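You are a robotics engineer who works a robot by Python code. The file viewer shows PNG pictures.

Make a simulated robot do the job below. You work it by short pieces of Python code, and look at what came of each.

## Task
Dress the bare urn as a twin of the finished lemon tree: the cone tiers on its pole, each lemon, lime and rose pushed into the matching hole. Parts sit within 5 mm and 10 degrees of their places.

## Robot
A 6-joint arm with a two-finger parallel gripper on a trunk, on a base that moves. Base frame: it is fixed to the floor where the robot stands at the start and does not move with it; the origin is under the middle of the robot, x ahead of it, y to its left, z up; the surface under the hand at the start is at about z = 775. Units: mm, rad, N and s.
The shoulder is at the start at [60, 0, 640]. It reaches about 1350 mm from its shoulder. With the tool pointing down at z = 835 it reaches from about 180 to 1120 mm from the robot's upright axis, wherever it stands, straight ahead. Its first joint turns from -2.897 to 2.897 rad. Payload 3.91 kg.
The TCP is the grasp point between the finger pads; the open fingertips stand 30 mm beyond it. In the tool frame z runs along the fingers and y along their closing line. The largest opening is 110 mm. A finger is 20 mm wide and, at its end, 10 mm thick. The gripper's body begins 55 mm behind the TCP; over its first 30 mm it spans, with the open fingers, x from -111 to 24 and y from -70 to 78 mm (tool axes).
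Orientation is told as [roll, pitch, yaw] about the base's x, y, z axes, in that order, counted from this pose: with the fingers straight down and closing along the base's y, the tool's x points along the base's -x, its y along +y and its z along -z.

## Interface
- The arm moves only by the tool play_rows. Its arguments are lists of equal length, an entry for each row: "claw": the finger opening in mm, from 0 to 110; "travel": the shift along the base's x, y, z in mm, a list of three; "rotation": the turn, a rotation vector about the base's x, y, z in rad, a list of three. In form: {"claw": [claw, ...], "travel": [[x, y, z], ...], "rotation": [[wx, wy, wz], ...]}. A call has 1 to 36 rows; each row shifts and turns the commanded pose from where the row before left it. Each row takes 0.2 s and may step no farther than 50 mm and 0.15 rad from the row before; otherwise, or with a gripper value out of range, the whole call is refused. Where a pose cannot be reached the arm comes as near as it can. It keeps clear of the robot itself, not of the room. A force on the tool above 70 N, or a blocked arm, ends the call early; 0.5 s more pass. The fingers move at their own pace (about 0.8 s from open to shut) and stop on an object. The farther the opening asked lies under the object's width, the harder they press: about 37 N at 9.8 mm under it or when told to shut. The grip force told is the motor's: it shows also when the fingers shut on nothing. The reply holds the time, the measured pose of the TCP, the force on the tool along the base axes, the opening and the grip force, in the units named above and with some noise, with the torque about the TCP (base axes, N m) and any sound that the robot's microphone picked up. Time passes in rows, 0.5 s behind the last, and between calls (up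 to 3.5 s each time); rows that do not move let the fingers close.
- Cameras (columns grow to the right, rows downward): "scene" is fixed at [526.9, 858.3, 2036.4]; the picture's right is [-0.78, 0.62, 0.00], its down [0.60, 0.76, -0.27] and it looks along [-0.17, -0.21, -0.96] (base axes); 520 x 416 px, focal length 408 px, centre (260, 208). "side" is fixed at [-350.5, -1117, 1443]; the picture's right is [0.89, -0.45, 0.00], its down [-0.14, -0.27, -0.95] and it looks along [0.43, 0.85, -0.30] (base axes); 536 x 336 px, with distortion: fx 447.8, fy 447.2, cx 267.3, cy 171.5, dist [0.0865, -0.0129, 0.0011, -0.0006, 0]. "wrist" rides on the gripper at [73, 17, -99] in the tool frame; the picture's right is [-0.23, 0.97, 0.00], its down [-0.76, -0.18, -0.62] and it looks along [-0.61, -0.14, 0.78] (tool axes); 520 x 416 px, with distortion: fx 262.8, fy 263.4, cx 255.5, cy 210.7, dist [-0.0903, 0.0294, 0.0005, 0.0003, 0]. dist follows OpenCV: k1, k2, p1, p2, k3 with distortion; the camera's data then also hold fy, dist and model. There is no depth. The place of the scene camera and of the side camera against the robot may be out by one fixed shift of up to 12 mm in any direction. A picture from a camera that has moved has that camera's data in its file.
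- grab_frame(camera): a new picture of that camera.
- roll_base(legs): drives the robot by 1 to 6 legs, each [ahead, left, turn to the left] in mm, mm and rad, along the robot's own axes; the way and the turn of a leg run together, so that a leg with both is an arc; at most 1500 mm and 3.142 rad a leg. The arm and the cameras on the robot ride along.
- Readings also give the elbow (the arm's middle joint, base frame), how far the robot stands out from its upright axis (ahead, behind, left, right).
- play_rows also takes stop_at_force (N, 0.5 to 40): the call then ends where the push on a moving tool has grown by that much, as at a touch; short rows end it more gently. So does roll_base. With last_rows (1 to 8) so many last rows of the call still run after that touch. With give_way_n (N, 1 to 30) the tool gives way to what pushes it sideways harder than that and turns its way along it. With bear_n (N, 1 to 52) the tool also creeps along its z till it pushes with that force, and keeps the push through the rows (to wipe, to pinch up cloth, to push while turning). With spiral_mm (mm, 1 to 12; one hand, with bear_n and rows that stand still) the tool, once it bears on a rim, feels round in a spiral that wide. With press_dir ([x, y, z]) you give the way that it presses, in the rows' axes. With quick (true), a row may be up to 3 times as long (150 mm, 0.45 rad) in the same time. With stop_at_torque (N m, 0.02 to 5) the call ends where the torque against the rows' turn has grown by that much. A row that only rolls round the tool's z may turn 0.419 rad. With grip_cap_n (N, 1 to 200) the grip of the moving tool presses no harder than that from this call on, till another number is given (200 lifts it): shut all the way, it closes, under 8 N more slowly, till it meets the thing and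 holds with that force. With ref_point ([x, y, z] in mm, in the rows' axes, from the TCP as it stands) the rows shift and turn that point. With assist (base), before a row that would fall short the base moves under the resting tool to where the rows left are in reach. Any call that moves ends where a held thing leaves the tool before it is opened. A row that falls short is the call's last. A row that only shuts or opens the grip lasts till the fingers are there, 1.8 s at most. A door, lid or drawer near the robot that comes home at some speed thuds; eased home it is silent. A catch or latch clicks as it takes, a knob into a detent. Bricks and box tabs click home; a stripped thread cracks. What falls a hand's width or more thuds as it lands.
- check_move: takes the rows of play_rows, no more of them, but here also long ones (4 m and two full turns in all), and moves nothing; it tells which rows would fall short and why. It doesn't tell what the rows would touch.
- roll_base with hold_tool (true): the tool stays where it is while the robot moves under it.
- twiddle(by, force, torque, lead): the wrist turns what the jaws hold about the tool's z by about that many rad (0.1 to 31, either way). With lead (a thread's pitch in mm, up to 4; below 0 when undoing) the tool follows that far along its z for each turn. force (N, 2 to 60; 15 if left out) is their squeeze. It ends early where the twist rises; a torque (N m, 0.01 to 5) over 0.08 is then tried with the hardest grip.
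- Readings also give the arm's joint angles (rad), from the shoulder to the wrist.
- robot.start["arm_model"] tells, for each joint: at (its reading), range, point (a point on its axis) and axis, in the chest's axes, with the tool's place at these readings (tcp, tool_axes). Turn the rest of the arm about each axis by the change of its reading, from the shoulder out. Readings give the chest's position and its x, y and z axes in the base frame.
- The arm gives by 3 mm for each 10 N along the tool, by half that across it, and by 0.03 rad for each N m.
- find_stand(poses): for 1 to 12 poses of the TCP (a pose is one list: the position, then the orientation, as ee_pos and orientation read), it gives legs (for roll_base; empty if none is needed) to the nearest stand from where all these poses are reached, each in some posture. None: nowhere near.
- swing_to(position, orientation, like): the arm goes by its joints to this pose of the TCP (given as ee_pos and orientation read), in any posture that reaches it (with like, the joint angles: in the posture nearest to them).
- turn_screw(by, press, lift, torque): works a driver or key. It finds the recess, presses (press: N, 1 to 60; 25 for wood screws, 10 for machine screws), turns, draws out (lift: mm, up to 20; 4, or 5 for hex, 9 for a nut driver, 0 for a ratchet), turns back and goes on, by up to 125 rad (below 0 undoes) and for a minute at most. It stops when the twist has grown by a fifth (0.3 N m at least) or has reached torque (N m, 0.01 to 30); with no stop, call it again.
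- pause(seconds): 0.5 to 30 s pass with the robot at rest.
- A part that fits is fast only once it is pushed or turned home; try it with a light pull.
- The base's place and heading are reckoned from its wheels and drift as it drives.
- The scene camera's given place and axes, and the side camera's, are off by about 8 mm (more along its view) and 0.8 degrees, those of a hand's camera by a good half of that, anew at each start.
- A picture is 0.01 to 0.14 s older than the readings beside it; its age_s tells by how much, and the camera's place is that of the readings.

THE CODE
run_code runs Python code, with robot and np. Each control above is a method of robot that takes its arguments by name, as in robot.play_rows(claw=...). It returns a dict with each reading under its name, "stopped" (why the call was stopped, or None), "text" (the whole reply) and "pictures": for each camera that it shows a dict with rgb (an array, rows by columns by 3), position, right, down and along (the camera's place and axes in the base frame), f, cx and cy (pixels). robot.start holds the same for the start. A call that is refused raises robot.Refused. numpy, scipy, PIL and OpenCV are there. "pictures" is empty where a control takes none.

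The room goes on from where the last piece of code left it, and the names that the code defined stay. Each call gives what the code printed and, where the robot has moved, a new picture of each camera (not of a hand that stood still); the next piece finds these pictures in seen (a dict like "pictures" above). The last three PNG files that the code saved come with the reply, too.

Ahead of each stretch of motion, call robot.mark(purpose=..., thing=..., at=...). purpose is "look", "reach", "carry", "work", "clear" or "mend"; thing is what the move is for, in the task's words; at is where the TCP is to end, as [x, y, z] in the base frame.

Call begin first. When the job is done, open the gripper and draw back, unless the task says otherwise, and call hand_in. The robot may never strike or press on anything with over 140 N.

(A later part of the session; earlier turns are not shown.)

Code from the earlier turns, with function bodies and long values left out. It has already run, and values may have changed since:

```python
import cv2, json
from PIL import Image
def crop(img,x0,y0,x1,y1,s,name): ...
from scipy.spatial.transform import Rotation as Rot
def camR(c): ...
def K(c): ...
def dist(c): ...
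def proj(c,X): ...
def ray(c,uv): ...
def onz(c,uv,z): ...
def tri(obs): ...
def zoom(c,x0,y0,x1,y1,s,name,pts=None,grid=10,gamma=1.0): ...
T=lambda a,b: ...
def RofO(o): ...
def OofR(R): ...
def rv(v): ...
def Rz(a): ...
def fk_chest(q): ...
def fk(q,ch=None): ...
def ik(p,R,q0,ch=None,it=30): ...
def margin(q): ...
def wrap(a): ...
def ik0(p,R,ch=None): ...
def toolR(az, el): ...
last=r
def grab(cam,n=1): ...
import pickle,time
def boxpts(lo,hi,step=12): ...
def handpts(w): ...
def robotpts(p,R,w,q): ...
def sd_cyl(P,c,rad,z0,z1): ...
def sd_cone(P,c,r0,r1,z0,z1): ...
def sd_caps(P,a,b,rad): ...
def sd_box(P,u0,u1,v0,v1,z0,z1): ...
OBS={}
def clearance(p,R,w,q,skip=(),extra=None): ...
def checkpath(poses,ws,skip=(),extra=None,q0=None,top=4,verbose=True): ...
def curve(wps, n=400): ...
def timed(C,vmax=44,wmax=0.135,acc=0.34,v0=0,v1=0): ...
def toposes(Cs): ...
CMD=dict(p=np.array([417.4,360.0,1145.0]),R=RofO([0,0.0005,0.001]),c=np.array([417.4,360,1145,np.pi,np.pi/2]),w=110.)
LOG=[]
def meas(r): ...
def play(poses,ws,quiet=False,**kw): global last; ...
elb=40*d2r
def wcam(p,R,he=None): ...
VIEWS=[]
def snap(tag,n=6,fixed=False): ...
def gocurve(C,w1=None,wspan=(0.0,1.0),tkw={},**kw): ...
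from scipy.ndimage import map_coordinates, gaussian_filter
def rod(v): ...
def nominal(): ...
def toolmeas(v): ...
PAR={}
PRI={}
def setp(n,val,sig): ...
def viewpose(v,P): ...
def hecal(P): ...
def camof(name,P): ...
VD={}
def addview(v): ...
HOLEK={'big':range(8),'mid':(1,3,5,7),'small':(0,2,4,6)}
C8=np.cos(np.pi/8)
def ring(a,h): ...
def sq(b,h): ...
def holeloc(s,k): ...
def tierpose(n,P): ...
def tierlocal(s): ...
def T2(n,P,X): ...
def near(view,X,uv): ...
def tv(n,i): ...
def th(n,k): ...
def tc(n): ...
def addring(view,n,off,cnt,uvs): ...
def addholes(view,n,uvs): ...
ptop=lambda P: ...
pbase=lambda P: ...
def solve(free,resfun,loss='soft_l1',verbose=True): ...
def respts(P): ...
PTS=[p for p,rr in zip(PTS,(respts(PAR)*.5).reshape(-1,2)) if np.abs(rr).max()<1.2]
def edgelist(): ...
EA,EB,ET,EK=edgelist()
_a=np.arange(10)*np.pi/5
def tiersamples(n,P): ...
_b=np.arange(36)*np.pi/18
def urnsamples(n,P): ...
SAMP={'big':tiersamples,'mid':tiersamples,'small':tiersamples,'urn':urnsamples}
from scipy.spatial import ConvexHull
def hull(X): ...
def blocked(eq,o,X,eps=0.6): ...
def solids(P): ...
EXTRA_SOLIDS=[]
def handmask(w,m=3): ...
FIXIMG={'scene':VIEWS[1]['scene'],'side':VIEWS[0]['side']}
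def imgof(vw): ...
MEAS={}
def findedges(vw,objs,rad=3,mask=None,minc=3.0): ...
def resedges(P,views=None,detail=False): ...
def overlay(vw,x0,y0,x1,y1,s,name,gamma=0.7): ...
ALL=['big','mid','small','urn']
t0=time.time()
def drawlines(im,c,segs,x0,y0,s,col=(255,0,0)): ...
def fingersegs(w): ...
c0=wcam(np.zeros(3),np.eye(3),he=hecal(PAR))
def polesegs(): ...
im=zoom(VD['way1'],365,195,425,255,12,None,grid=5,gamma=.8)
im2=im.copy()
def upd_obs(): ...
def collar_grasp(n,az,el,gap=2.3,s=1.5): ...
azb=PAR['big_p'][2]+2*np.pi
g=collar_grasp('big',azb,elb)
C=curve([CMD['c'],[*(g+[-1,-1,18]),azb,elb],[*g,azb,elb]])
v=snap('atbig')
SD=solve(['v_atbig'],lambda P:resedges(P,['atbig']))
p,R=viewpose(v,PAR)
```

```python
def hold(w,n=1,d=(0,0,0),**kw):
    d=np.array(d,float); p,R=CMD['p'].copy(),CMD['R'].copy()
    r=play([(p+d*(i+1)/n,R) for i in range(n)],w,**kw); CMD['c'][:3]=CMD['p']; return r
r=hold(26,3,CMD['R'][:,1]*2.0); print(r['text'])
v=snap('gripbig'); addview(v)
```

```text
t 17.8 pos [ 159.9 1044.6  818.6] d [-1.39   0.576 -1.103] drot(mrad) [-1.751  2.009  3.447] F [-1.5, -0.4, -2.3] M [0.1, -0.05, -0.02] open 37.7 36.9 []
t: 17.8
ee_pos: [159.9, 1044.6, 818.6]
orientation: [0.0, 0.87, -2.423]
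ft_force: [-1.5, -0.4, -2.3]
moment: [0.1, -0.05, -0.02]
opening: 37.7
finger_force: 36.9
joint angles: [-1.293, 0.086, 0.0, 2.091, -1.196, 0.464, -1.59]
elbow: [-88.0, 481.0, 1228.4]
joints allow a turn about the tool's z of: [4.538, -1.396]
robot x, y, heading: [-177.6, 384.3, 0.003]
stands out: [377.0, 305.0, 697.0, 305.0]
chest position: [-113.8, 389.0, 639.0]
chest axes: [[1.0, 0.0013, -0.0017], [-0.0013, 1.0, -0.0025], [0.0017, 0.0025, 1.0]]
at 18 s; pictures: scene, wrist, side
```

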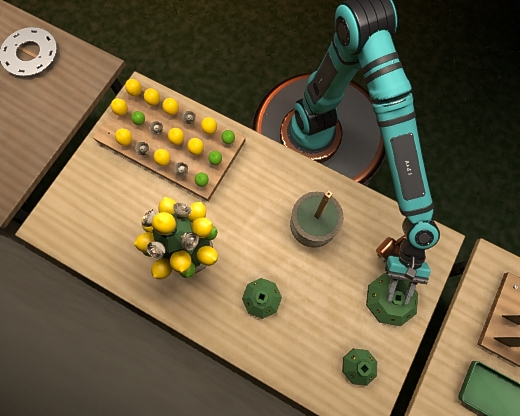

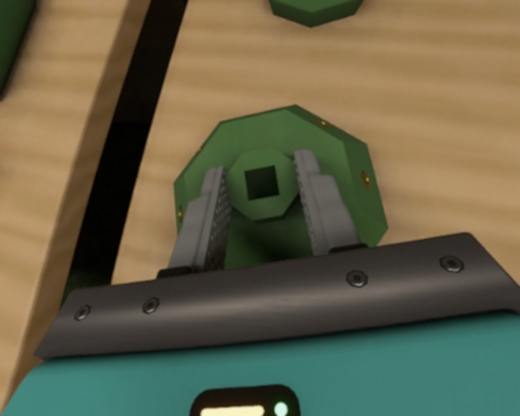

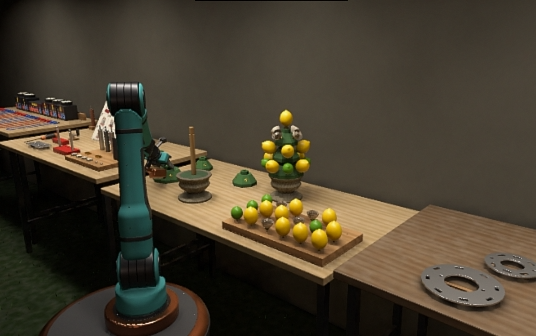

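```python
import inspect
setp('urn2',[0,7.5],[1,.5])
def urnsamples(n,P):
    x,y,zf,Rr,Rf,zt,hw,yaw,Rft,zft=P['urn']; cs=np.c_[np.cos(_b),np.sin(_b),0*_b]; tn=np.c_[-np.sin(_b),np.cos(_b),0*_b]
    X=[cs*Rr+[0,0,zf+P['urn2'][0]],cs*Rf+[0,0,zf],cs*Rft+[0,0,zft]];D=[tn,tn,tn];kind=[np.full(36,20),np.full(36,21),np.full(36,22)]
    q=sq(hw,zt)@Rz(yaw).T; q2=sq(P['urn2'][1],zt)@Rz(yaw).T
    for i in range(4):
        tt=np.array([.2,.35,.5,.65,.8])[:,None]; X.append(q2[i]*(1-tt)+q2[(i+1)%4]*tt+[0,0,.3]); D.append(np.tile(q[(i+1)%4]-q[i],(5,1))); kind.append(np.full(5,23))
        zz=np.linspace(zf+15,zt-32,10); X.append(np.c_[np.full(10,q[i,0]),np.full(10,q[i,1]),zz]); D.append(np.tile([0,0,1.],(10,1))); kind.append(np.full(10,24))
    X=np.vstack(X); X[:,:2]+=[x,y]; return X,np.vstack(D),np.concatenate(kind)
SAMP['urn']=urnsamples
def findedges(vw,objs,rad=3,mask=None,minc=3.0,keep=False):
    c=camof(vw,PAR); img=imgof(vw); H,W=img.shape[:2]; S=solids(PAR)+EXTRA_SOLIDS; o=c['position']
    M=handmask(VD[vw]['open'],2) if vw in VD else np.zeros((H,W),np.uint8)
    if vw in VD and 'mask' in VD[vw]: M=M|VD[vw]['mask']
    if mask is not None: M=M|mask
    if not keep or vw not in MEAS: MEAS[vw]={}
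    for n in objs:
        X,D,kind=SAMP[n](n,PAR); D=D/np.linalg.norm(D,axis=1,keepdims=True)
        Xc=(X-o)@camR(c).T; ok=(Xc[:,2]>20)&(np.hypot(Xc[:,0],Xc[:,1])<1.5*Xc[:,2])
        uv=proj(c,X); t=proj(c,X+D*.5)-uv; tl=np.linalg.norm(t,axis=1); t/=tl[:,None]+1e-12; nn=np.c_[-t[:,1],t[:,0]]
        ok&=(uv[:,0]>5)&(uv[:,0]<W-6)&(uv[:,1]>5)&(uv[:,1]<H-6)
        for eq in S: ok&=~blocked(eq,o,X)
        ok[ok]&=M[uv[ok,1].round().astype(int),uv[ok,0].round().astype(int)]==0
        if n!='urn':
            tt,R=tierpose(n,PAR)
            for k in HOLEK[n]:
                cc,N=holeloc(PAR[n+'_s'],k); d=o-(R@cc+tt)
                if (R@N)@d/np.linalg.norm(d)<0.35 or c['f']*6/np.linalg.norm(d)<3: ok&=kind!=10+k
        def covered(uvs):
            far=o+ray(c,uvs)*3000; b=np.zeros(len(uvs),bool)
            for eq in S: b|=blocked(eq,o,far)
            return b
        I=np.where(ok)[0]
        if not len(I): continue
        sil=covered(uv[I]+nn[I]*.7)^covered(uv[I]-nn[I]*.7)
        res=[]
        for i,sl in zip(I,sil):
            dd=uv[I]-uv[i]; oth=(np.abs(dd@t[i])<max(3,2500/np.linalg.norm(X[i]-o)))&(np.abs(t[I]@t[i])>.85)&((kind[I]!=kind[i])|(np.abs(dd@nn[i])>1.5))&((kind[I]<10)|(kind[I]>=20))
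            gap=np.abs(dd[oth]@nn[i]).min() if oth.any() else 99
            if kind[i]==23: gap=c['f']*9/np.linalg.norm(X[i]-o)
            chroma=(sl and kind[i]<10) or 10<=kind[i]<20
            if gap<3 and not chroma: continue
            rr=rad if chroma else min(rad,gap/2)
            s=np.arange(-rr-2,rr+2.01,.25); pp=uv[i]+s[:,None,None]*nn[i]+np.array([-1,0,1.])[None,:,None]*t[i]*(0.4 if 10<=kind[i]<20 else 1)
            prof=np.stack([map_coordinates(img[...,ch],[pp[...,1],pp[...,0]],order=1,mode='nearest').mean(1) for ch in range(3)],1)
            if chroma: prof=(prof[:,[0]]-(0.75 if kind[i]>=10 else 0.72)*prof[:,[1]])*2
            g=np.linalg.norm(gaussian_filter(prof,(2,0),order=(1,0),mode='nearest'),axis=1)*4
            m=np.abs(s)<=rr; j=np.argmax(g*m*(1-0.15*np.abs(s)/rr))
            while 0<j<len(s)-1 and max(g[j-1],g[j+1])>g[j]: j+=1 if g[j+1]>g[j] else -1
            if g[j]<minc or abs(s[j])>rr or j in(0,len(s)-1): continue
            off=s[j]+.25*.5*(g[j-1]-g[j+1])/(g[j-1]-2*g[j]+g[j+1]-1e-9)
            res.append((i,*(uv[i]+off*nn[i]),*nn[i],0.3+1.5/g[j]))
        if res: MEAS[vw][n]=np.array(res)
PTS.append(('way1',ptop,np.array([402.0,234.8])))
VW=['way1','way2','way3','prebig','atbig','scene','side']
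for vw in VW: findedges(vw,ALL,2)
SD=solve([n for n in PAR if n not in('v_stand','v_gripbig')],lambda P:np.r_[resedges(P,VW),respts(P)*0.7])
print(resedges(PAR,VW,detail=True))
for n in SD: print(n,PAR[n],'+-',SD[n].round(2))
MEAS0={k:dict(MEAS[k]) for k in VW}; PAR0={k:v.copy() for k,v in PAR.items()}
overlay('way2',235,110,290,170,12,'a.png')
# held tier
def tierpose(n,P):
    if n+'_w' in P: w=P[n+'_w']; return w[:3],rod([w[3],w[4],0])@Rz(w[5])
    x,y,a=P[n+'_p']; return np.array([x,y,P['zt'][0]]),Rz(a)
def settier(n,t,R,sig=(3,3,3,.03,.03,.03)):
    z=R[:,2]; ax=np.cross([0,0,1],z); tilt=ax*np.arcsin(np.linalg.norm(ax))/max(np.linalg.norm(ax),1e-12); Rr=rod(tilt).T@R
    setp(n+'_w',[*t,tilt[0],tilt[1],np.arctan2(Rr[1,0],Rr[0,0])],sig)
def fitview(vw,objs,free,rads=(4,2,2)):
    for rad in rads:
        findedges(vw,objs,rad); SD=solve(free,lambda P:resedges(P,[vw]))
    print(vw,resedges(PAR,[vw],True))
    for n in free: print('  ',n,PAR[n],'+-',SD[n])
settier('big',*tierpose('big',PAR),sig=(3,3,.3,.001,.001,.03))
fitview('gripbig',['big','small'],['v_gripbig','big_w'])
settier('big',*tierpose('big',PAR)); fitview('gripbig',['big'],['big_w'],(2,))
def inhand(vw,n):
    p,R=viewpose(VD[vw],PAR); t,Q=tierpose(n,PAR); return R.T@(t-p),R.T@Q
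IH=inhand('gripbig','big'); print(IH)
```

```text
{('way1', 'big'): (16, 0.31), ('way1', 'mid'): (112, 0.1), ('way1', 'urn'): (80, 0.17), ('way2', 'big'): (43, 0.14), ('way2', 'mid'): (116, 0.09), ('way2', 'small'): (7, 0.16), ('way2', 'urn'): (110, 0.15), ('way3', 'big'): (100, 0.13), ('way3', 'mid'): (42, 0.05), ('way3', 'small'): (124, 0.12), ('way3', 'urn'): (86, 0.19), ('prebig', 'big'): (129, 0.11), ('prebig', 'small'): (58, 0.08), ('atbig', 'big'): (73, 0.1), ('atbig', 'small'): (22, 0.17), ('scene', 'big'): (157, 0.12), ('scene', 'mid'): (162, 0.12), ('scene', 'small'): (105, 0.11), ('scene', 'urn'): (123, 0.14), ('side', 'big'): (82, 0.29), ('side', 'mid'): (110, 0.19), ('side', 'small'): (47, 0.26), ('side', 'urn'): (48, 0.3)}
he [ 1.26  -3.679 -1.178 -0.001  0.003 -0.004] +- [0.99 0.7  1.69 0.   0.   0.  ]
scene [ 1.612  9.746 -6.61  -0.011  0.    -0.008] +- [2.15 2.   2.23 0.   0.   0.  ]
side [-4.112 -1.347 -7.509  0.012 -0.001  0.004] +- [4.62 4.14 4.61 0.   0.   0.  ]
zt [738.785] +- [2.08]
big_s [74.847 15.372 49.969 51.456 19.19  67.167  8.296 33.444] +- [0.17 0.29 0.13 0.29 0.08 0.38 0.05 0.34]
mid_s [56.697 14.052 31.51  51.115 18.609 66.208  8.221 33.018] +- [0.12 0.29 0.16 0.36 0.16 0.31 0.14 0.36]
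small_s [48.739 15.278 21.231 55.133 18.921 66.803  8.249 33.859] +- [0.11 0.15 0.24 0.43 0.14 0.27 0.15 0.25]
big_p [ 171.58  1055.059    0.715] +- [0.61 0.95 0.  ]
mid_p [480.537 801.968   0.537] +- [0.86 1.1  0.  ]
small_p [ 379.949 1135.508    1.58 ] +- [0.86 1.25 0.  ]
urn [ 203.493  724.091  848.248   77.067   62.011 1059.412    7.94     0.215   75.873  740.733] +- [0.58 0.71 2.04 0.15 0.14 2.04 0.05 0.01 0.22 2.18]
v_way1 [ 0.159  0.131 -0.553 -0.001  0.001  0.   ] +- [0.53 0.53 0.45 0.   0.   0.  ]
v_way2 [ 0.14  -0.388  0.128  0.002 -0.     0.   ] +- [0.44 0.43 0.41 0.   0.   0.  ]
v_way3 [-0.437  0.385  0.337  0.001  0.002  0.001] +- [0.36 0.45 0.37 0.   0.   0.  ]
v_prebig [ 0.211 -0.6    0.108  0.    -0.001 -0.002] +- [0.4 0.4 0.4 0.  0.  0. ]
ring [ 6.428 -0.052] +- [0.08 0.2 ]
urn2 [-0.057  7.449] +- [0.39 0.07]
v_atbig [-0.069  0.469 -0.033  0.001 -0.001  0.001] +- [0.4  0.42 0.46 0.   0.   0.  ]
gripbig {('gripbig', 'big'): (72, 0.1), ('gripbig', 'small'): (21, 0.12)}
   v_gripbig [-0.036  0.131 -0.248  0.001 -0.     0.   ] +- [0.321 0.332 0.278 0.001 0.001 0.001]
   big_w [ 171.395 1055.062  738.802   -0.       0.       0.717] +- [0.293 0.319 0.246 0.001 0.001 0.003]
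gripbig {('gripbig', 'big'): (72, 0.1)}
   big_w [ 171.352 1055.021  738.865   -0.001    0.001    0.716] +- [0.113 0.09  0.186 0.001 0.001 0.003]
(array([-51.38 ,   0.232,  63.633]), array([[ 0.644,  0.002,  0.765],
       [ 0.004, -1.   , -0.   ],
       [ 0.765,  0.003, -0.644]]))
at 18 s; pictures: a.png
```

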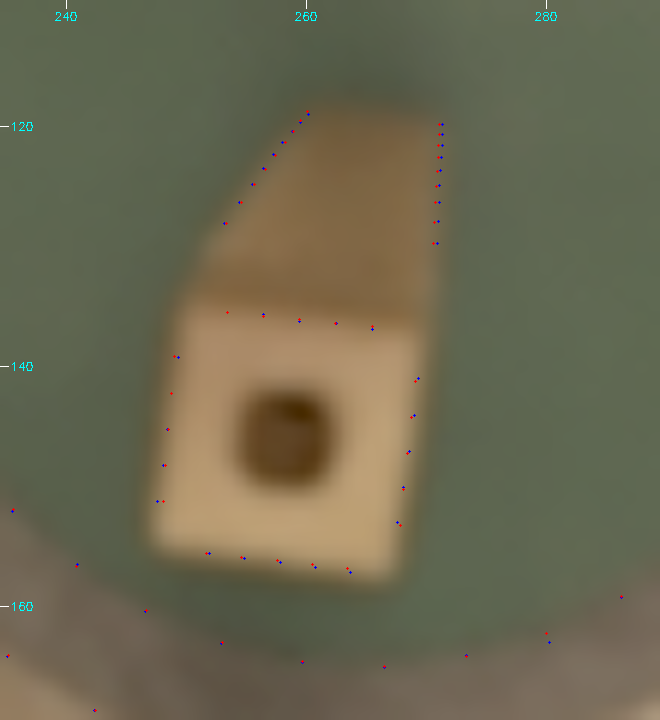

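```python
def tcp_for(IH,pos,az,el): return np.array(pos,float)-toolR(az,el)@IH[0]
def heldpts(n,IH):
    L=tierlocal(PAR[n+'_s']); L=np.vstack([L[:24],(L[:8]+np.roll(L[:8],1,0))/2,L[:8]/2]); return {'held':(L@IH[1].T+IH[0],0)}
for k in('big','big_skirt','big_collar'): OBS.pop(k,None)
UX=PAR['urn'][:2].copy(); UY=PAR['urn'][7]; ZP=PAR['urn'][5]
azp=UY+2*np.pi-0.003
wp=[CMD['c'],[*(CMD['p']+[0,-3,55]),azb-0.02,elb],[*tcp_for(IH,[183,925,1040],azp,elb),azp+.05,elb],[*tcp_for(IH,[UX[0]-12,UX[1]+125,ZP+14],azp,elb),azp,elb]]
C=curve(wp); checkpath(toposes(timed(C,acc=.2)),37.7,extra=heldpts('big',IH),top=6)
p,R=toposes(C[-1:])[0]; print(proj(wcam(p,R,hecal(PAR)),[[*UX,ZP],[*UX,848]]))
C2=curve([wp[-1],[*tcp_for(IH,[*UX,ZP+10],azp,elb),azp,elb]]); qs,_=checkpath(toposes(timed(C2)),37.7,extra=heldpts('big',IH))
C3=curve([C2[-1],[*tcp_for(IH,[*UX,848],azp,elb),azp,elb]]); qs,_=checkpath(toposes(timed(C3,vmax=10)),37.7,q0=qs[-1],top=6)
robot.mark(purpose='carry',thing='large cone tier',at=[float(x) for x in C3[-1,:3]])
gocurve(C,tkw=dict(acc=.2))
v=snap('big_side',fixed=True); addview(v)
p,R=viewpose(v,PAR); settier('big',p+R@IH[0],R@IH[1])
fitview('big_side',ALL,['v_big_side','big_w'])
overlay('big_side',100,0,520,300,3,'a.png'); print(inhand('big_side','big'))
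```

```text
n 15 joint margin 0.48 min q6 0.47 max dq 0.10 q end [-1.257 -0.245  0.     1.793 -0.794  1.193 -1.944]
   [('held/table', 4.7, 0), ('held/pole', 43.4, 14), ('box/table', 48.2, 0), ('finger/table', 58.1, 0), ('held/table3', 75.5, 0), ('held/small_skirt', 88.6, 0)]
[[434.563 200.684]
 [368.678 231.005]]
n 6 joint margin 0.63 min q6 1.12 max dq 0.05 q end [-1.108 -0.434  0.     1.936 -0.727  1.124 -2.097]
   [('held/pole', 12.5, 3), ('finger/pole', 64.3, 4), ('box/pole', 111.9, 1), ('body/pole', 123.1, 2)]
n 26 joint margin 0.24 min q6 0.84 max dq 0.02 q end [-1.108 -0.412  0.     2.329 -0.934  0.84  -1.729]
   [('finger/pole', 7.8, 8), ('cam/pole', 21.0, 25), ('body/pole', 32.0, 16), ('strut/pole', 33.0, 25), ('neck/pole', 50.7, 18), ('finger/urn', 53.0, 25)]
t 21.2 pos [ 174.7  845.2 1155.6] d [-1.377 -0.807  1.926] drot(mrad) [-0.353  4.696  1.173] F [-0.4, 0.6, -3.6] M [-0.05, 0.04, -0.05] open 37.7 36.6 []
big_side {('big_side', 'big'): (72, 0.14), ('big_side', 'mid'): (91, 0.11), ('big_side', 'small'): (121, 0.15), ('big_side', 'urn'): (39, 0.26)}
   v_big_side [-0.093  0.352 -0.019  0.001 -0.     0.002] +- [0.12  0.239 0.276 0.001 0.    0.   ]
   big_w [ 189.537  849.074 1075.273   -0.001    0.003    0.212] +- [0.175 0.207 0.334 0.001 0.002 0.003]
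(array([-51.347,   0.273,  63.639]), array([[ 0.643,  0.001,  0.766],
       [ 0.003, -1.   , -0.001],
       [ 0.766,  0.003, -0.643]]))
at 21 s; pictures: scene, wrist, side, a.png
```

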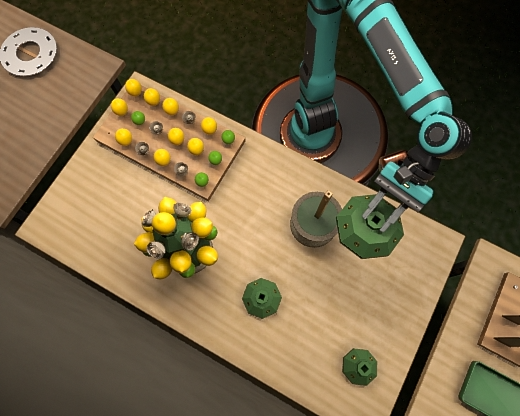

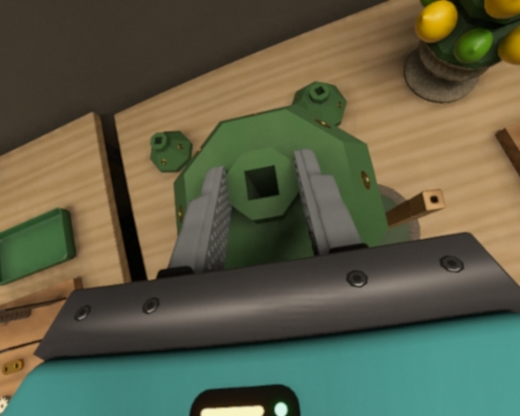

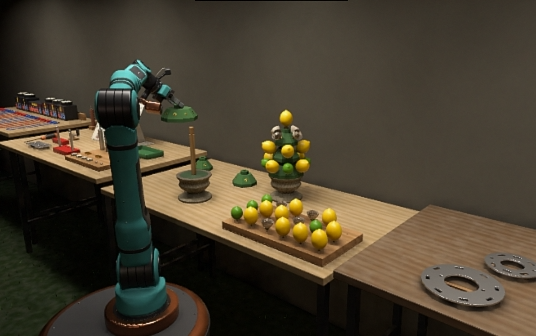

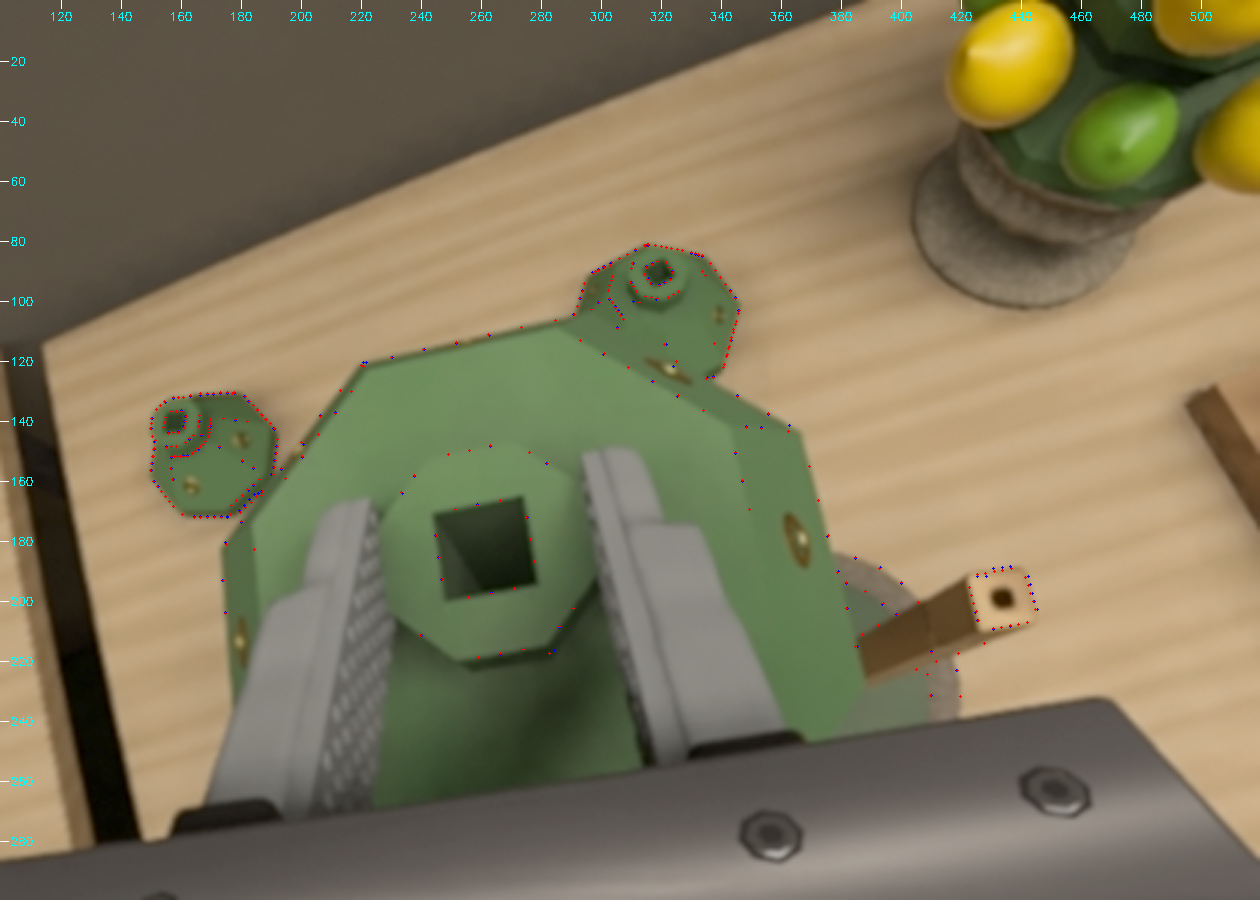

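```python
def darkblob(vw,uv,rad):
    img=imgof(vw).mean(2); c=np.array(uv,float)
    for it in range(4):
        yy,xx=np.mgrid[-rad:rad+.01:.25,-rad:rad+.01:.25]; rr=np.hypot(xx,yy); I=map_coordinates(img,[c[1]+yy,c[0]+xx],order=1)
        bg=np.median(I[(rr>rad*.85)&(rr<=rad)]); lo=I[rr<rad].min(); w=np.clip((bg-I)/(bg-lo)-.25,0,.45)*(rr<rad)
        c=c+[(w*xx).sum()/w.sum(),(w*yy).sum()/w.sum()]
    return c
h1=darkblob('big_side',(433.6,199),7); h2=darkblob('way2',(258.4,145.8),7.5); print(h1,h2,proj(camof('big_side',PAR),ptop(PAR)),proj(camof('way2',PAR),ptop(PAR)))
PTS+=[('big_side',ptop,h1)]*3+[('way2',ptop,h2)]*3
MEAS['big_side'].pop('big'); VW.append('big_side'); bw=PAR.pop('big_w')
SD=solve([n for n in PAR if n not in('v_stand','v_gripbig')],lambda P:np.r_[resedges(P,VW),respts(P)*0.7])
for n in('he','zt','urn','urn2','big_s','v_big_side'): print(n,PAR[n],'+-',SD[n].round(2))
MEAS0={k:dict(MEAS[k]) for k in VW}
PAR['big_w']=bw; fitview('big_side',['big'],['big_w'],(2,)); IH=inhand('big_side','big'); print(IH)
UX=PAR['urn'][:2].copy(); UY=PAR['urn'][7]; ZP=PAR['urn'][5]
p,R=viewpose(VD['big_side'],PAR); print('actual - cmd',p-CMD['p'],Rot.from_matrix(R@CMD['R'].T).as_rotvec()*1000)
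for v in VIEWS:
    p,R=viewpose(v,PAR); print(v['tag'],p-v['cmd'][0],Rot.from_matrix(R@v['cmd'][1].T).as_rotvec()*1000)
```

```text
[433.855 199.009] [258.389 145.941] [[433.406 199.139]] [[258.539 146.247]]
he [ 1.287 -3.52  -1.547 -0.001  0.003 -0.004] +- [0.94 0.66 1.55 0.   0.   0.  ]
zt [739.202] +- [1.94]
urn [ 203.358  723.918  848.576   77.067   62.01  1060.244    7.936    0.214   75.891  741.175] +- [0.56 0.67 1.9  0.15 0.14 1.79 0.05 0.01 0.21 2.05]
urn2 [-0.086  7.55 ] +- [0.38 0.05]
big_s [74.808 15.39  49.942 51.435 19.184 67.099  8.293 33.448] +- [0.16 0.28 0.12 0.29 0.08 0.37 0.05 0.34]
v_big_side [-0.043  0.188 -0.072  0.001 -0.     0.002] +- [0.38 0.41 0.4  0.   0.   0.  ]
big_side {('big_side', 'big'): (70, 0.15)}
   big_w [ 189.364  848.743 1075.631   -0.001    0.003    0.21 ] +- [0.144 0.068 0.2   0.001 0.002 0.003]
(array([-51.185,   0.374,  63.189]), array([[ 0.643,  0.003,  0.766],
       [ 0.005, -1.   , -0.001],
       [ 0.766,  0.005, -0.643]]))
actual - cmd [-1.612 -0.177  1.847] [-0.39   4.103  2.979]
stand [-0.607 -0.722 -0.687] [-1.269  1.174  1.008]
way1 [-1.17  -0.234  0.823] [-3.534  0.99   3.069]
way2 [-0.158  0.129  0.998] [-2.683  0.494 -0.974]
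way3 [-1.602 -0.    -0.208] [-0.556  2.499  2.146]
prebig [-2.646 -0.637 -0.407] [-1.614  3.275  1.085]
atbig [-1.567  1.134 -0.293] [-1.376 -0.348 -2.499]
gripbig [-1.779  0.924 -0.542] [-1.544  1.562  5.285]
big_side [-1.612 -0.177  1.847] [-0.39   4.103  2.979]
at 21 s; pictures: none, as the robot has not moved
```

```python
def place_target(IH,pos,yaw,az_near):
    # tool pose that sets the held tier level, with this yaw, at pos
    best=None
    for k in range(4):
        R=Rz(yaw+k*np.pi/2)@IH[1].T; d=Rot.from_matrix(R@az_near.T).magnitude()
        if best is None or d<best[0]: best=(d,R)
    R=best[1]; return np.array(pos)-R@IH[0],R
def lin(p1,R1,vmax=44,wmax=.135,acc=.2,p0=None,R0=None,nmin=1):
    p0=CMD['p'] if p0 is None else p0; R0=CMD['R'] if R0 is None else R0
    w=Rot.from_matrix(R1@R0.T).as_rotvec(); L=max(np.linalg.norm(p1-p0)/vmax,np.linalg.norm(w)/wmax,1e-6)
    S=np.linspace(0,L,200); v=np.minimum(1,np.sqrt(2*acc*np.minimum(S,L-S)+1e-4)); t=np.r_[0,np.cumsum(np.diff(S)/((v[1:]+v[:-1])/2))]
    n=max(nmin,int(np.ceil(t[-1]))); f=np.interp(np.linspace(0,t[-1],n+1)[1:],t,S)/L
    return [(p0+(p1-p0)*x,rod(w*x)@R0) for x in f]
def sync_c():
    R=CMD['R']; y=R[:,1]; az=np.arctan2(y[0],-y[1]); az=CMD['c'][3]+wrap(az-CMD['c'][3]); h=np.array([np.cos(az),np.sin(az),0])
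    CMD['c']=np.array([*CMD['p'],az,np.arctan2(-R[2,2],R[:,2]@h)])
pt,Rt=place_target(IH,[*UX,ZP+6],UY,CMD['R'])
pc=pt-np.array([-1.3,0,1.3]); Rc=rod(-np.array([-1,2.5,1.5])*1e-3)@Rt
play(lin(pc,Rc,acc=.15),26); sync_c()
v=snap('big_over',fixed=True); addview(v)
p,R=viewpose(v,PAR); settier('big',p+R@IH[0],R@IH[1])
fitview('big_over',ALL,['v_big_over','big_w'])
print('target',UX,ZP,UY,'in hand',inhand('big_over','big')[0])
overlay('big_over',100,0,520,300,3,'a.png')
c=camof('side',PAR); im=zoom(v['side'],165,90,225,150,12,None,gamma=.7); drawlines(im,c,polesegs(),165,90,12); L=T2('big',PAR,tierlocal(PAR['big_s'])); drawlines(im,c,[(L[i],L[(i+1)%8]) for i in range(8)],165,90,12); Image.fromarray(im).save('b.png')
```

```text
t 24.2 pos [ 186.8  720.2 1143.6] d [-2.723 -0.632 -1.183] drot(mrad) [-1.029  6.488 -4.195] F [-0.7, 0.0, -3.7] M [0.01, 0.03, 0.02] open 37.7 37.4 []
big_over {('big_over', 'big'): (70, 0.11), ('big_over', 'mid'): (89, 0.13), ('big_over', 'small'): (109, 0.14)}
   v_big_over [-0.444 -1.029  0.741  0.     0.    -0.001] +- [0.44  0.389 0.405 0.001 0.001 0.001]
   big_w [ 201.578  722.009 1064.826    0.001    0.001    0.211] +- [0.41  0.337 0.436 0.001 0.002 0.003]
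target [203.358 723.918] 1060.2443029418966 0.2141589853766255 in hand [-51.195   0.369  63.497]
at 24 s; pictures: scene, wrist, side, a.png, b.png
```

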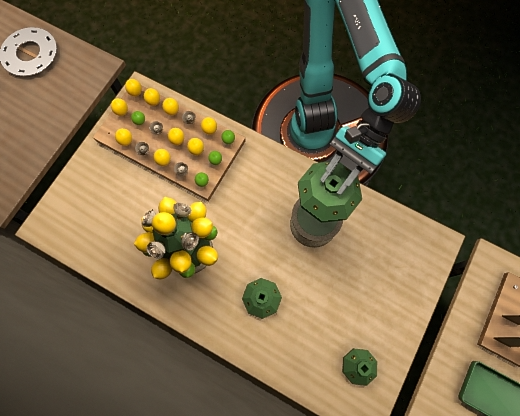

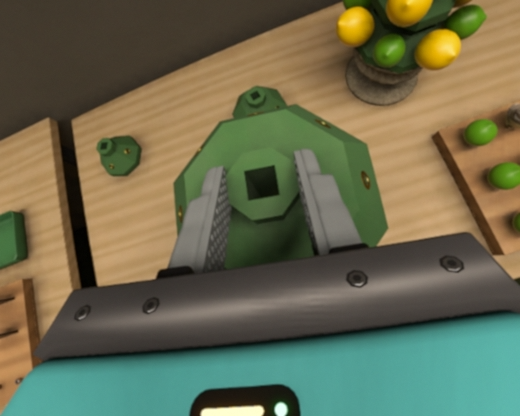

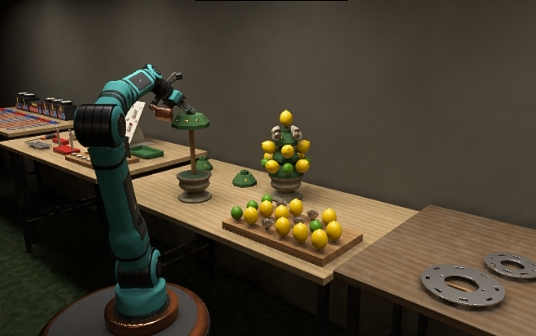

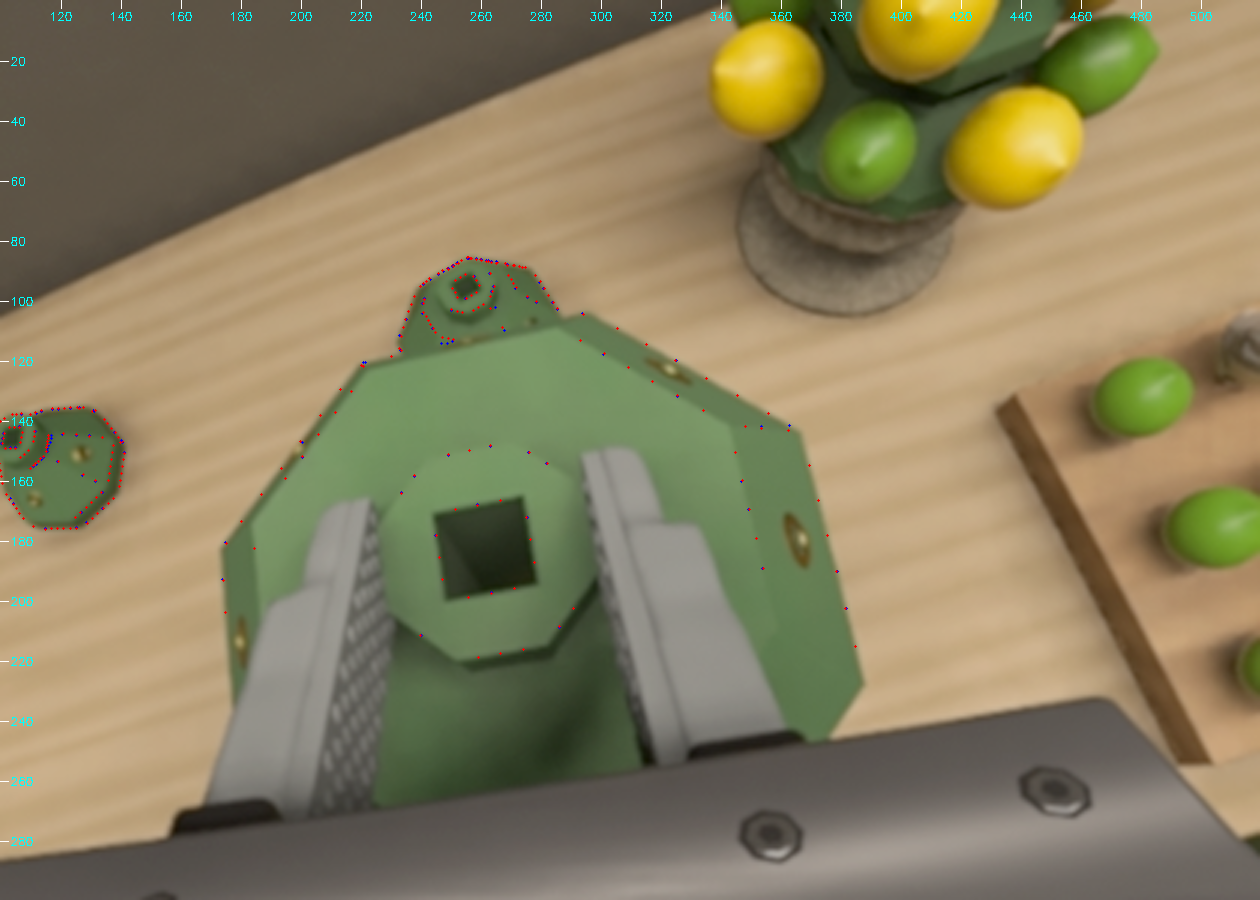

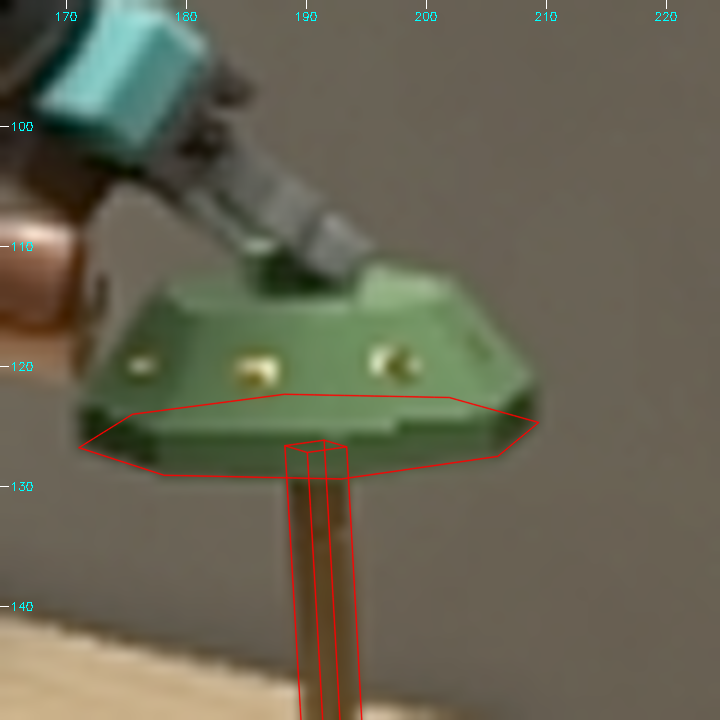

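```python
def fixedcheck(v,n):
    keep=dict(FIXIMG); old={k:MEAS[k] for k in('scene','side')}; w0=PAR[n+'_w'].copy(); pr=PRI[n+'_w']
    FIXIMG.update(scene=v['scene'],side=v['side']); setp(n+'_w',w0,[5,5,1,.002,.002,.01])
    p,R=viewpose(v,PAR); w=v['open']
    global EXTRA_SOLIDS
    EXTRA_SOLIDS=[hull(boxpts(lo,hi)@R.T+p) for lo,hi in(([-14,-w/2-20,-55],[14,w/2+20,33]),([-28,-74,-165],[28,74,-50]),([-115,-10,-140],[-40,82,-52]),([60,0,-135],[105,40,-90]))]
    for rad in(2,1.5):
        for k in('scene','side'): findedges(k,[n],rad)
        SD=solve([n+'_w'],lambda P:resedges(P,['scene','side']))
    print('fixed cams:',PAR[n+'_w'],SD[n+'_w'],resedges(PAR,['scene','side'],True))
    uv=proj(camof('scene',PAR),PAR[n+'_w'][:3])[0].astype(int); overlay('scene',uv[0]-45,uv[1]-45,uv[0]+45,uv[1]+45,9,'a.png')
    out=PAR[n+'_w'].copy(); EXTRA_SOLIDS=[]; FIXIMG.update(keep); MEAS.update(old); PAR[n+'_w']=w0; PRI[n+'_w']=pr; return out
fw=fixedcheck(VD['big_over'],'big')
for v in VIEWS:
    p,R=viewpose(v,PAR); pf,Rf,_,_=fk(v['q']); print('%-9s'%v['tag'],'est-cmd',p-v['cmd'][0],'ee-est',v['ee'][0]-p,'fk-est',pf-p,Rot.from_matrix(Rf@R.T).as_rotvec()*1000)
```

```text
fixed cams: [ 200.725  722.247 1064.908    0.       0.001    0.216] [0.196 0.148 0.232 0.002 0.002 0.004] {('scene', 'big'): (83, 0.08), ('side', 'big'): (74, 0.16)}
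stand     est-cmd [-0.607 -0.722 -0.687] ee-est [0.607 0.722 0.687] fk-est [-1.233  0.187  2.716] [ 1.472 -1.075  1.292]
way1      est-cmd [-1.17  -0.234  0.823] ee-est [0.337 0.39  0.304] fk-est [-1.597 -0.053  2.082] [ 2.752 -2.629 -1.843]
way2      est-cmd [-0.158  0.129  0.998] ee-est [ 0.388  0.144 -0.28 ] fk-est [-1.014 -0.732  0.897] [-1.601 -1.361  1.573]
way3      est-cmd [-1.602 -0.    -0.208] ee-est [ 0.518 -0.276  0.008] fk-est [-0.927 -2.386  2.085] [ 1.591 -3.021 -1.1  ]
prebig    est-cmd [-2.646 -0.637 -0.407] ee-est [ 0.337  1.203 -0.005] fk-est [-0.591 -1.241  2.304] [ 1.803 -1.217  0.763]
atbig     est-cmd [-1.567  1.134 -0.293] ee-est [ 0.988 -0.769 -0.61 ] fk-est [-0.338 -2.048  3.072] [ 3.391 -0.583 -2.071]
gripbig   est-cmd [-1.779  0.924 -0.542] ee-est [ 0.389 -0.349 -0.561] fk-est [ 0.111 -2.919  2.065] [ 0.071 -0.487 -1.276]
big_side  est-cmd [-1.612 -0.177  1.847] ee-est [ 0.235 -0.63   0.079] fk-est [ 0.439 -1.856  1.384] [ 0.108 -2.5   -2.737]
big_over  est-cmd [-3.078 -1.888  0.133] ee-est [ 0.355  1.256 -1.316] fk-est [0.408 0.34  1.243] [ 0.188 -0.583 -1.634]
at 24 s; pictures: a.png
```

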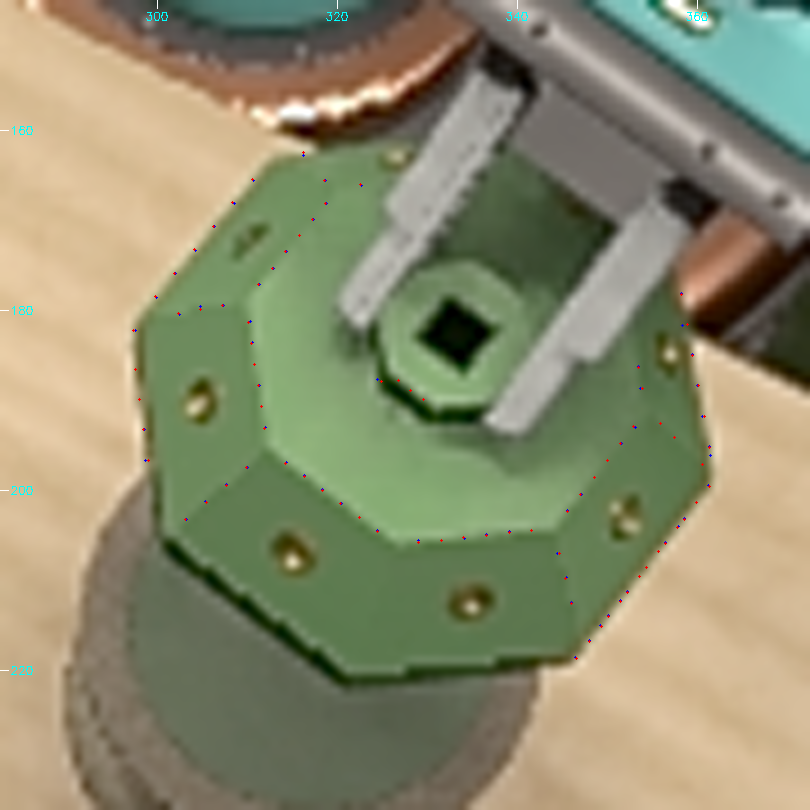

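```python
p=CMD['p'].copy(); R=CMD['R'].copy(); d=np.array([2.1,1.8,0])
poses=[(p+d+[0,0,-z],R) for z in (0.5,2,4,6,9,12,16,20)]
r=play(poses,26,stop_at_force=4); sync_c()
v=snap('big_in',fixed=True); addview(v)
p,R=viewpose(v,PAR); settier('big',p+R@IH[0],R@IH[1])
fitview('big_in',ALL,['v_big_in','big_w']); fw=fixedcheck(v,'big')
print('target',UX,ZP,UY,'in hand',inhand('big_in','big')[0])
```

```text
STOPPED stopped in row 7: the force on the tool changed by as much as was asked; the commanded pose now lies on the row's line, as far along as the tool got
t: 26.0
ee_pos: [189.5, 720.9, 1138.2]
orientation: [0.0, 0.874, -2.924]
ft_force: [-0.2, 0.5, -2.0]
moment: [0.02, 0.05, -0.02]
opening: 37.7
finger_force: 36.8
joint angles: [-1.103, -0.436, 0.0, 1.955, -0.728, 1.103, -2.093]
elbow: [-212.3, 200.4, 1195.8]
joints allow a turn about the tool's z of: [5.061, -0.873]
robot x, y, heading: [-177.6, 384.3, 0.003]
stands out: [400.0, 305.0, 382.0, 305.0]
chest position: [-115.6, 387.9, 639.4]
chest axes: [[1.0, 0.0013, -0.0011], [-0.0013, 1.0, -0.0001], [0.0011, 0.0001, 1.0]]
stopped in row 7: the force on the tool changed by as much as was asked; the commanded pose now lies on the row's line, as far along as the tool got
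t 26.0 pos [ 189.5  720.9 1138.2] d [-2.123 -1.732 13.417] drot(mrad) [-1.638  0.211 -0.495] F [-0.2, 0.5, -2.0] M [0.02, 0.05, -0.02] open 37.7 36.8 []
big_in {('big_in', 'big'): (72, 0.14), ('big_in', 'mid'): (91, 0.13), ('big_in', 'small'): (112, 0.13)}
   v_big_in [-0.423 -0.512 -0.257 -0.001  0.002 -0.   ] +- [0.436 0.385 0.401 0.001 0.001 0.001]
   big_w [ 203.243  723.994 1059.059   -0.       0.003    0.209] +- [0.409 0.334 0.436 0.001 0.002 0.003]
fixed cams: [ 202.613  723.998 1058.218   -0.       0.003    0.215] [0.192 0.144 0.232 0.002 0.002 0.004] {('scene', 'big'): (87, 0.09), ('side', 'big'): (71, 0.1)}
target [203.358 723.918] 1060.2443029418966 0.2141589853766255 in hand [-51.401   0.347  63.252]
at 26 s; pictures: scene, wrist, side, a.png
```

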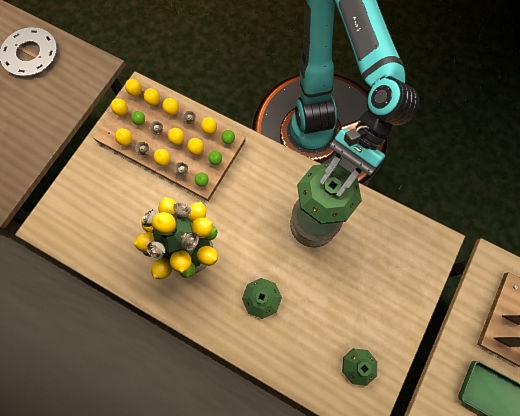

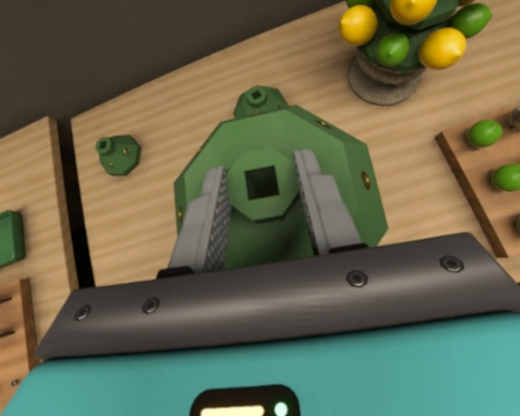

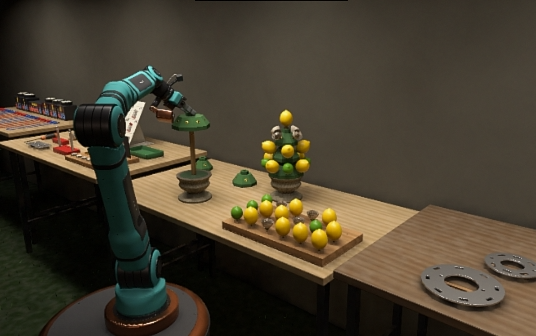

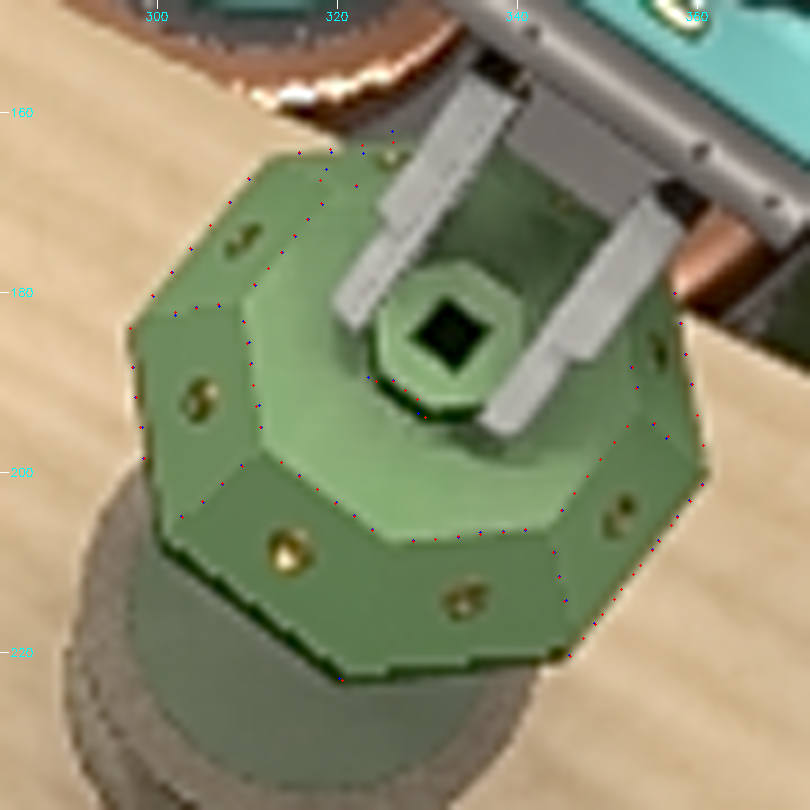

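```python
def play(poses,ws,quiet=False,**kw):
    global last
    ws=list(np.broadcast_to(ws,len(poses)).astype(float))
    for a in range(0,len(poses),36):
        tr=[];ro=[];p=CMD['p'];R=CMD['R']; seq=[(p,R)]+list(poses[a:a+36])
        for pp,RR in poses[a:a+36]:
            tr.append([round(float(x),3) for x in pp-p]); ro.append([round(float(x),6) for x in Rot.from_matrix(RR@R.T).as_rotvec()]); p,R=pp,RR
        r=robot.play_rows(claw=[round(x,1) for x in ws[a:a+36]],travel=tr,rotation=ro,**kw); last=r
        CMD.update(p=np.array(p),R=np.array(R),w=ws[min(a+35,len(ws)-1)])
        mp,mR=meas(r)
        if r['stopped'] or 'bear_n' in kw or 'give_way_n' in kw:
            print('STOP:',r['stopped']); 
            if 'bear_n' in kw or 'give_way_n' in kw: CMD['p']=mp; CMD['R']=mR if 'give_way_n' in kw else R
            else:
                best=None
                for (pa,Ra),(pb,Rb) in zip(seq[:-1],seq[1:]):
                    ab=pb-pa; t=np.clip((mp-pa)@ab/max(ab@ab,1e-9),0,1); x=pa+t*ab; d=np.linalg.norm(x-mp)
                    if best is None or d<best[0]: best=(d,x,rod(t*Rot.from_matrix(Rb@Ra.T).as_rotvec())@Ra)
                CMD['p'],CMD['R']=best[1:]
        LOG.append(dict(cp=CMD['p'].copy(),cR=CMD['R'].copy(),r={k:v for k,v in r.items() if k!='pictures'}))
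        if r['stopped']: break
    std=('t:','ee_pos','orientation','ft_force','moment','opening','finger_force','joint angles','elbow','joints allow','robot x','stands out','chest')
    extra=[l for l in r['text'].split('\n') if not l.startswith(std)]
    if not quiet: print('t',r['t'],'pos',mp,'d',(mp-CMD['p']).round(1),'drot',(1000*Rot.from_matrix(mR@CMD['R'].T).as_rotvec()).round(0),'F',r['ft_force'],'M',r['moment'],'open',r['opening'],r['finger_force'],extra)
    return r
robot.mark(purpose='carry',thing='large cone tier',at=[189.5,721.0,928.0])
r=hold(26,3,bear_n=5,spiral_mm=2,press_dir=[0,0,-1]); sync_c(); print(r['text'])
v=snap('big_sp',fixed=True); addview(v)
p,R=viewpose(v,PAR); settier('big',p+R@IH[0],R@IH[1])
fitview('big_sp',ALL,['v_big_sp','big_w']); fw=fixedcheck(v,'big')
print('target',UX,ZP,UY,'in hand',inhand('big_sp','big'))
```

```text
STOP: None
t 38.3 pos [ 189.8  721.3 1078.9] d [0. 0. 0.] drot [-1. -0. -1.] F [-2.7, -1.6, -0.9] M [-0.05, 0.07, -0.06] open 37.7 36.9 ['mean force: [-0.93, -0.41, -2.86]']
t: 38.3
ee_pos: [189.8, 721.3, 1078.9]
orientation: [0.001, 0.874, -2.924]
ft_force: [-2.7, -1.6, -0.9]
mean force: [-0.93, -0.41, -2.86]
moment: [-0.05, 0.07, -0.06]
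opening: 37.7
finger_force: 36.9
joint angles: [-1.103, -0.445, 0.0, 2.07, -0.768, 1.026, -2.009]
elbow: [-211.6, 196.7, 1192.5]
joints allow a turn about the tool's z of: [4.887, -0.873]
robot x, y, heading: [-177.6, 384.3, 0.003]
stands out: [400.0, 305.0, 382.0, 305.0]
chest position: [-115.7, 387.8, 639.4]
chest axes: [[1.0, 0.0013, -0.0009], [-0.0013, 1.0, 0.0002], [0.0009, -0.0002, 1.0]]
big_sp {('big_sp', 'big'): (72, 0.16), ('big_sp', 'mid'): (105, 0.12), ('big_sp', 'small'): (112, 0.12)}
   v_big_sp [-1.174 -0.85   0.207  0.     0.002  0.   ] +- [0.408 0.338 0.38  0.001 0.001 0.001]
   big_w [202.852 724.031 999.469  -0.      0.003   0.211] +- [0.378 0.287 0.413 0.001 0.002 0.003]
fixed cams: [202.432 724.077 998.689  -0.      0.003   0.218] [0.197 0.161 0.241 0.002 0.002 0.004] {('scene', 'big'): (83, 0.08), ('side', 'big'): (75, 0.15)}
target [203.358 723.918] 1060.2443029418966 0.2141589853766255 in hand (array([-51.412,   0.35 ,  63.216]), array([[ 0.642,  0.005,  0.767],
       [ 0.007, -1.   ,  0.   ],
       [ 0.767,  0.005, -0.642]]))
at 38 s; pictures: scene, wrist, side, a.png
```

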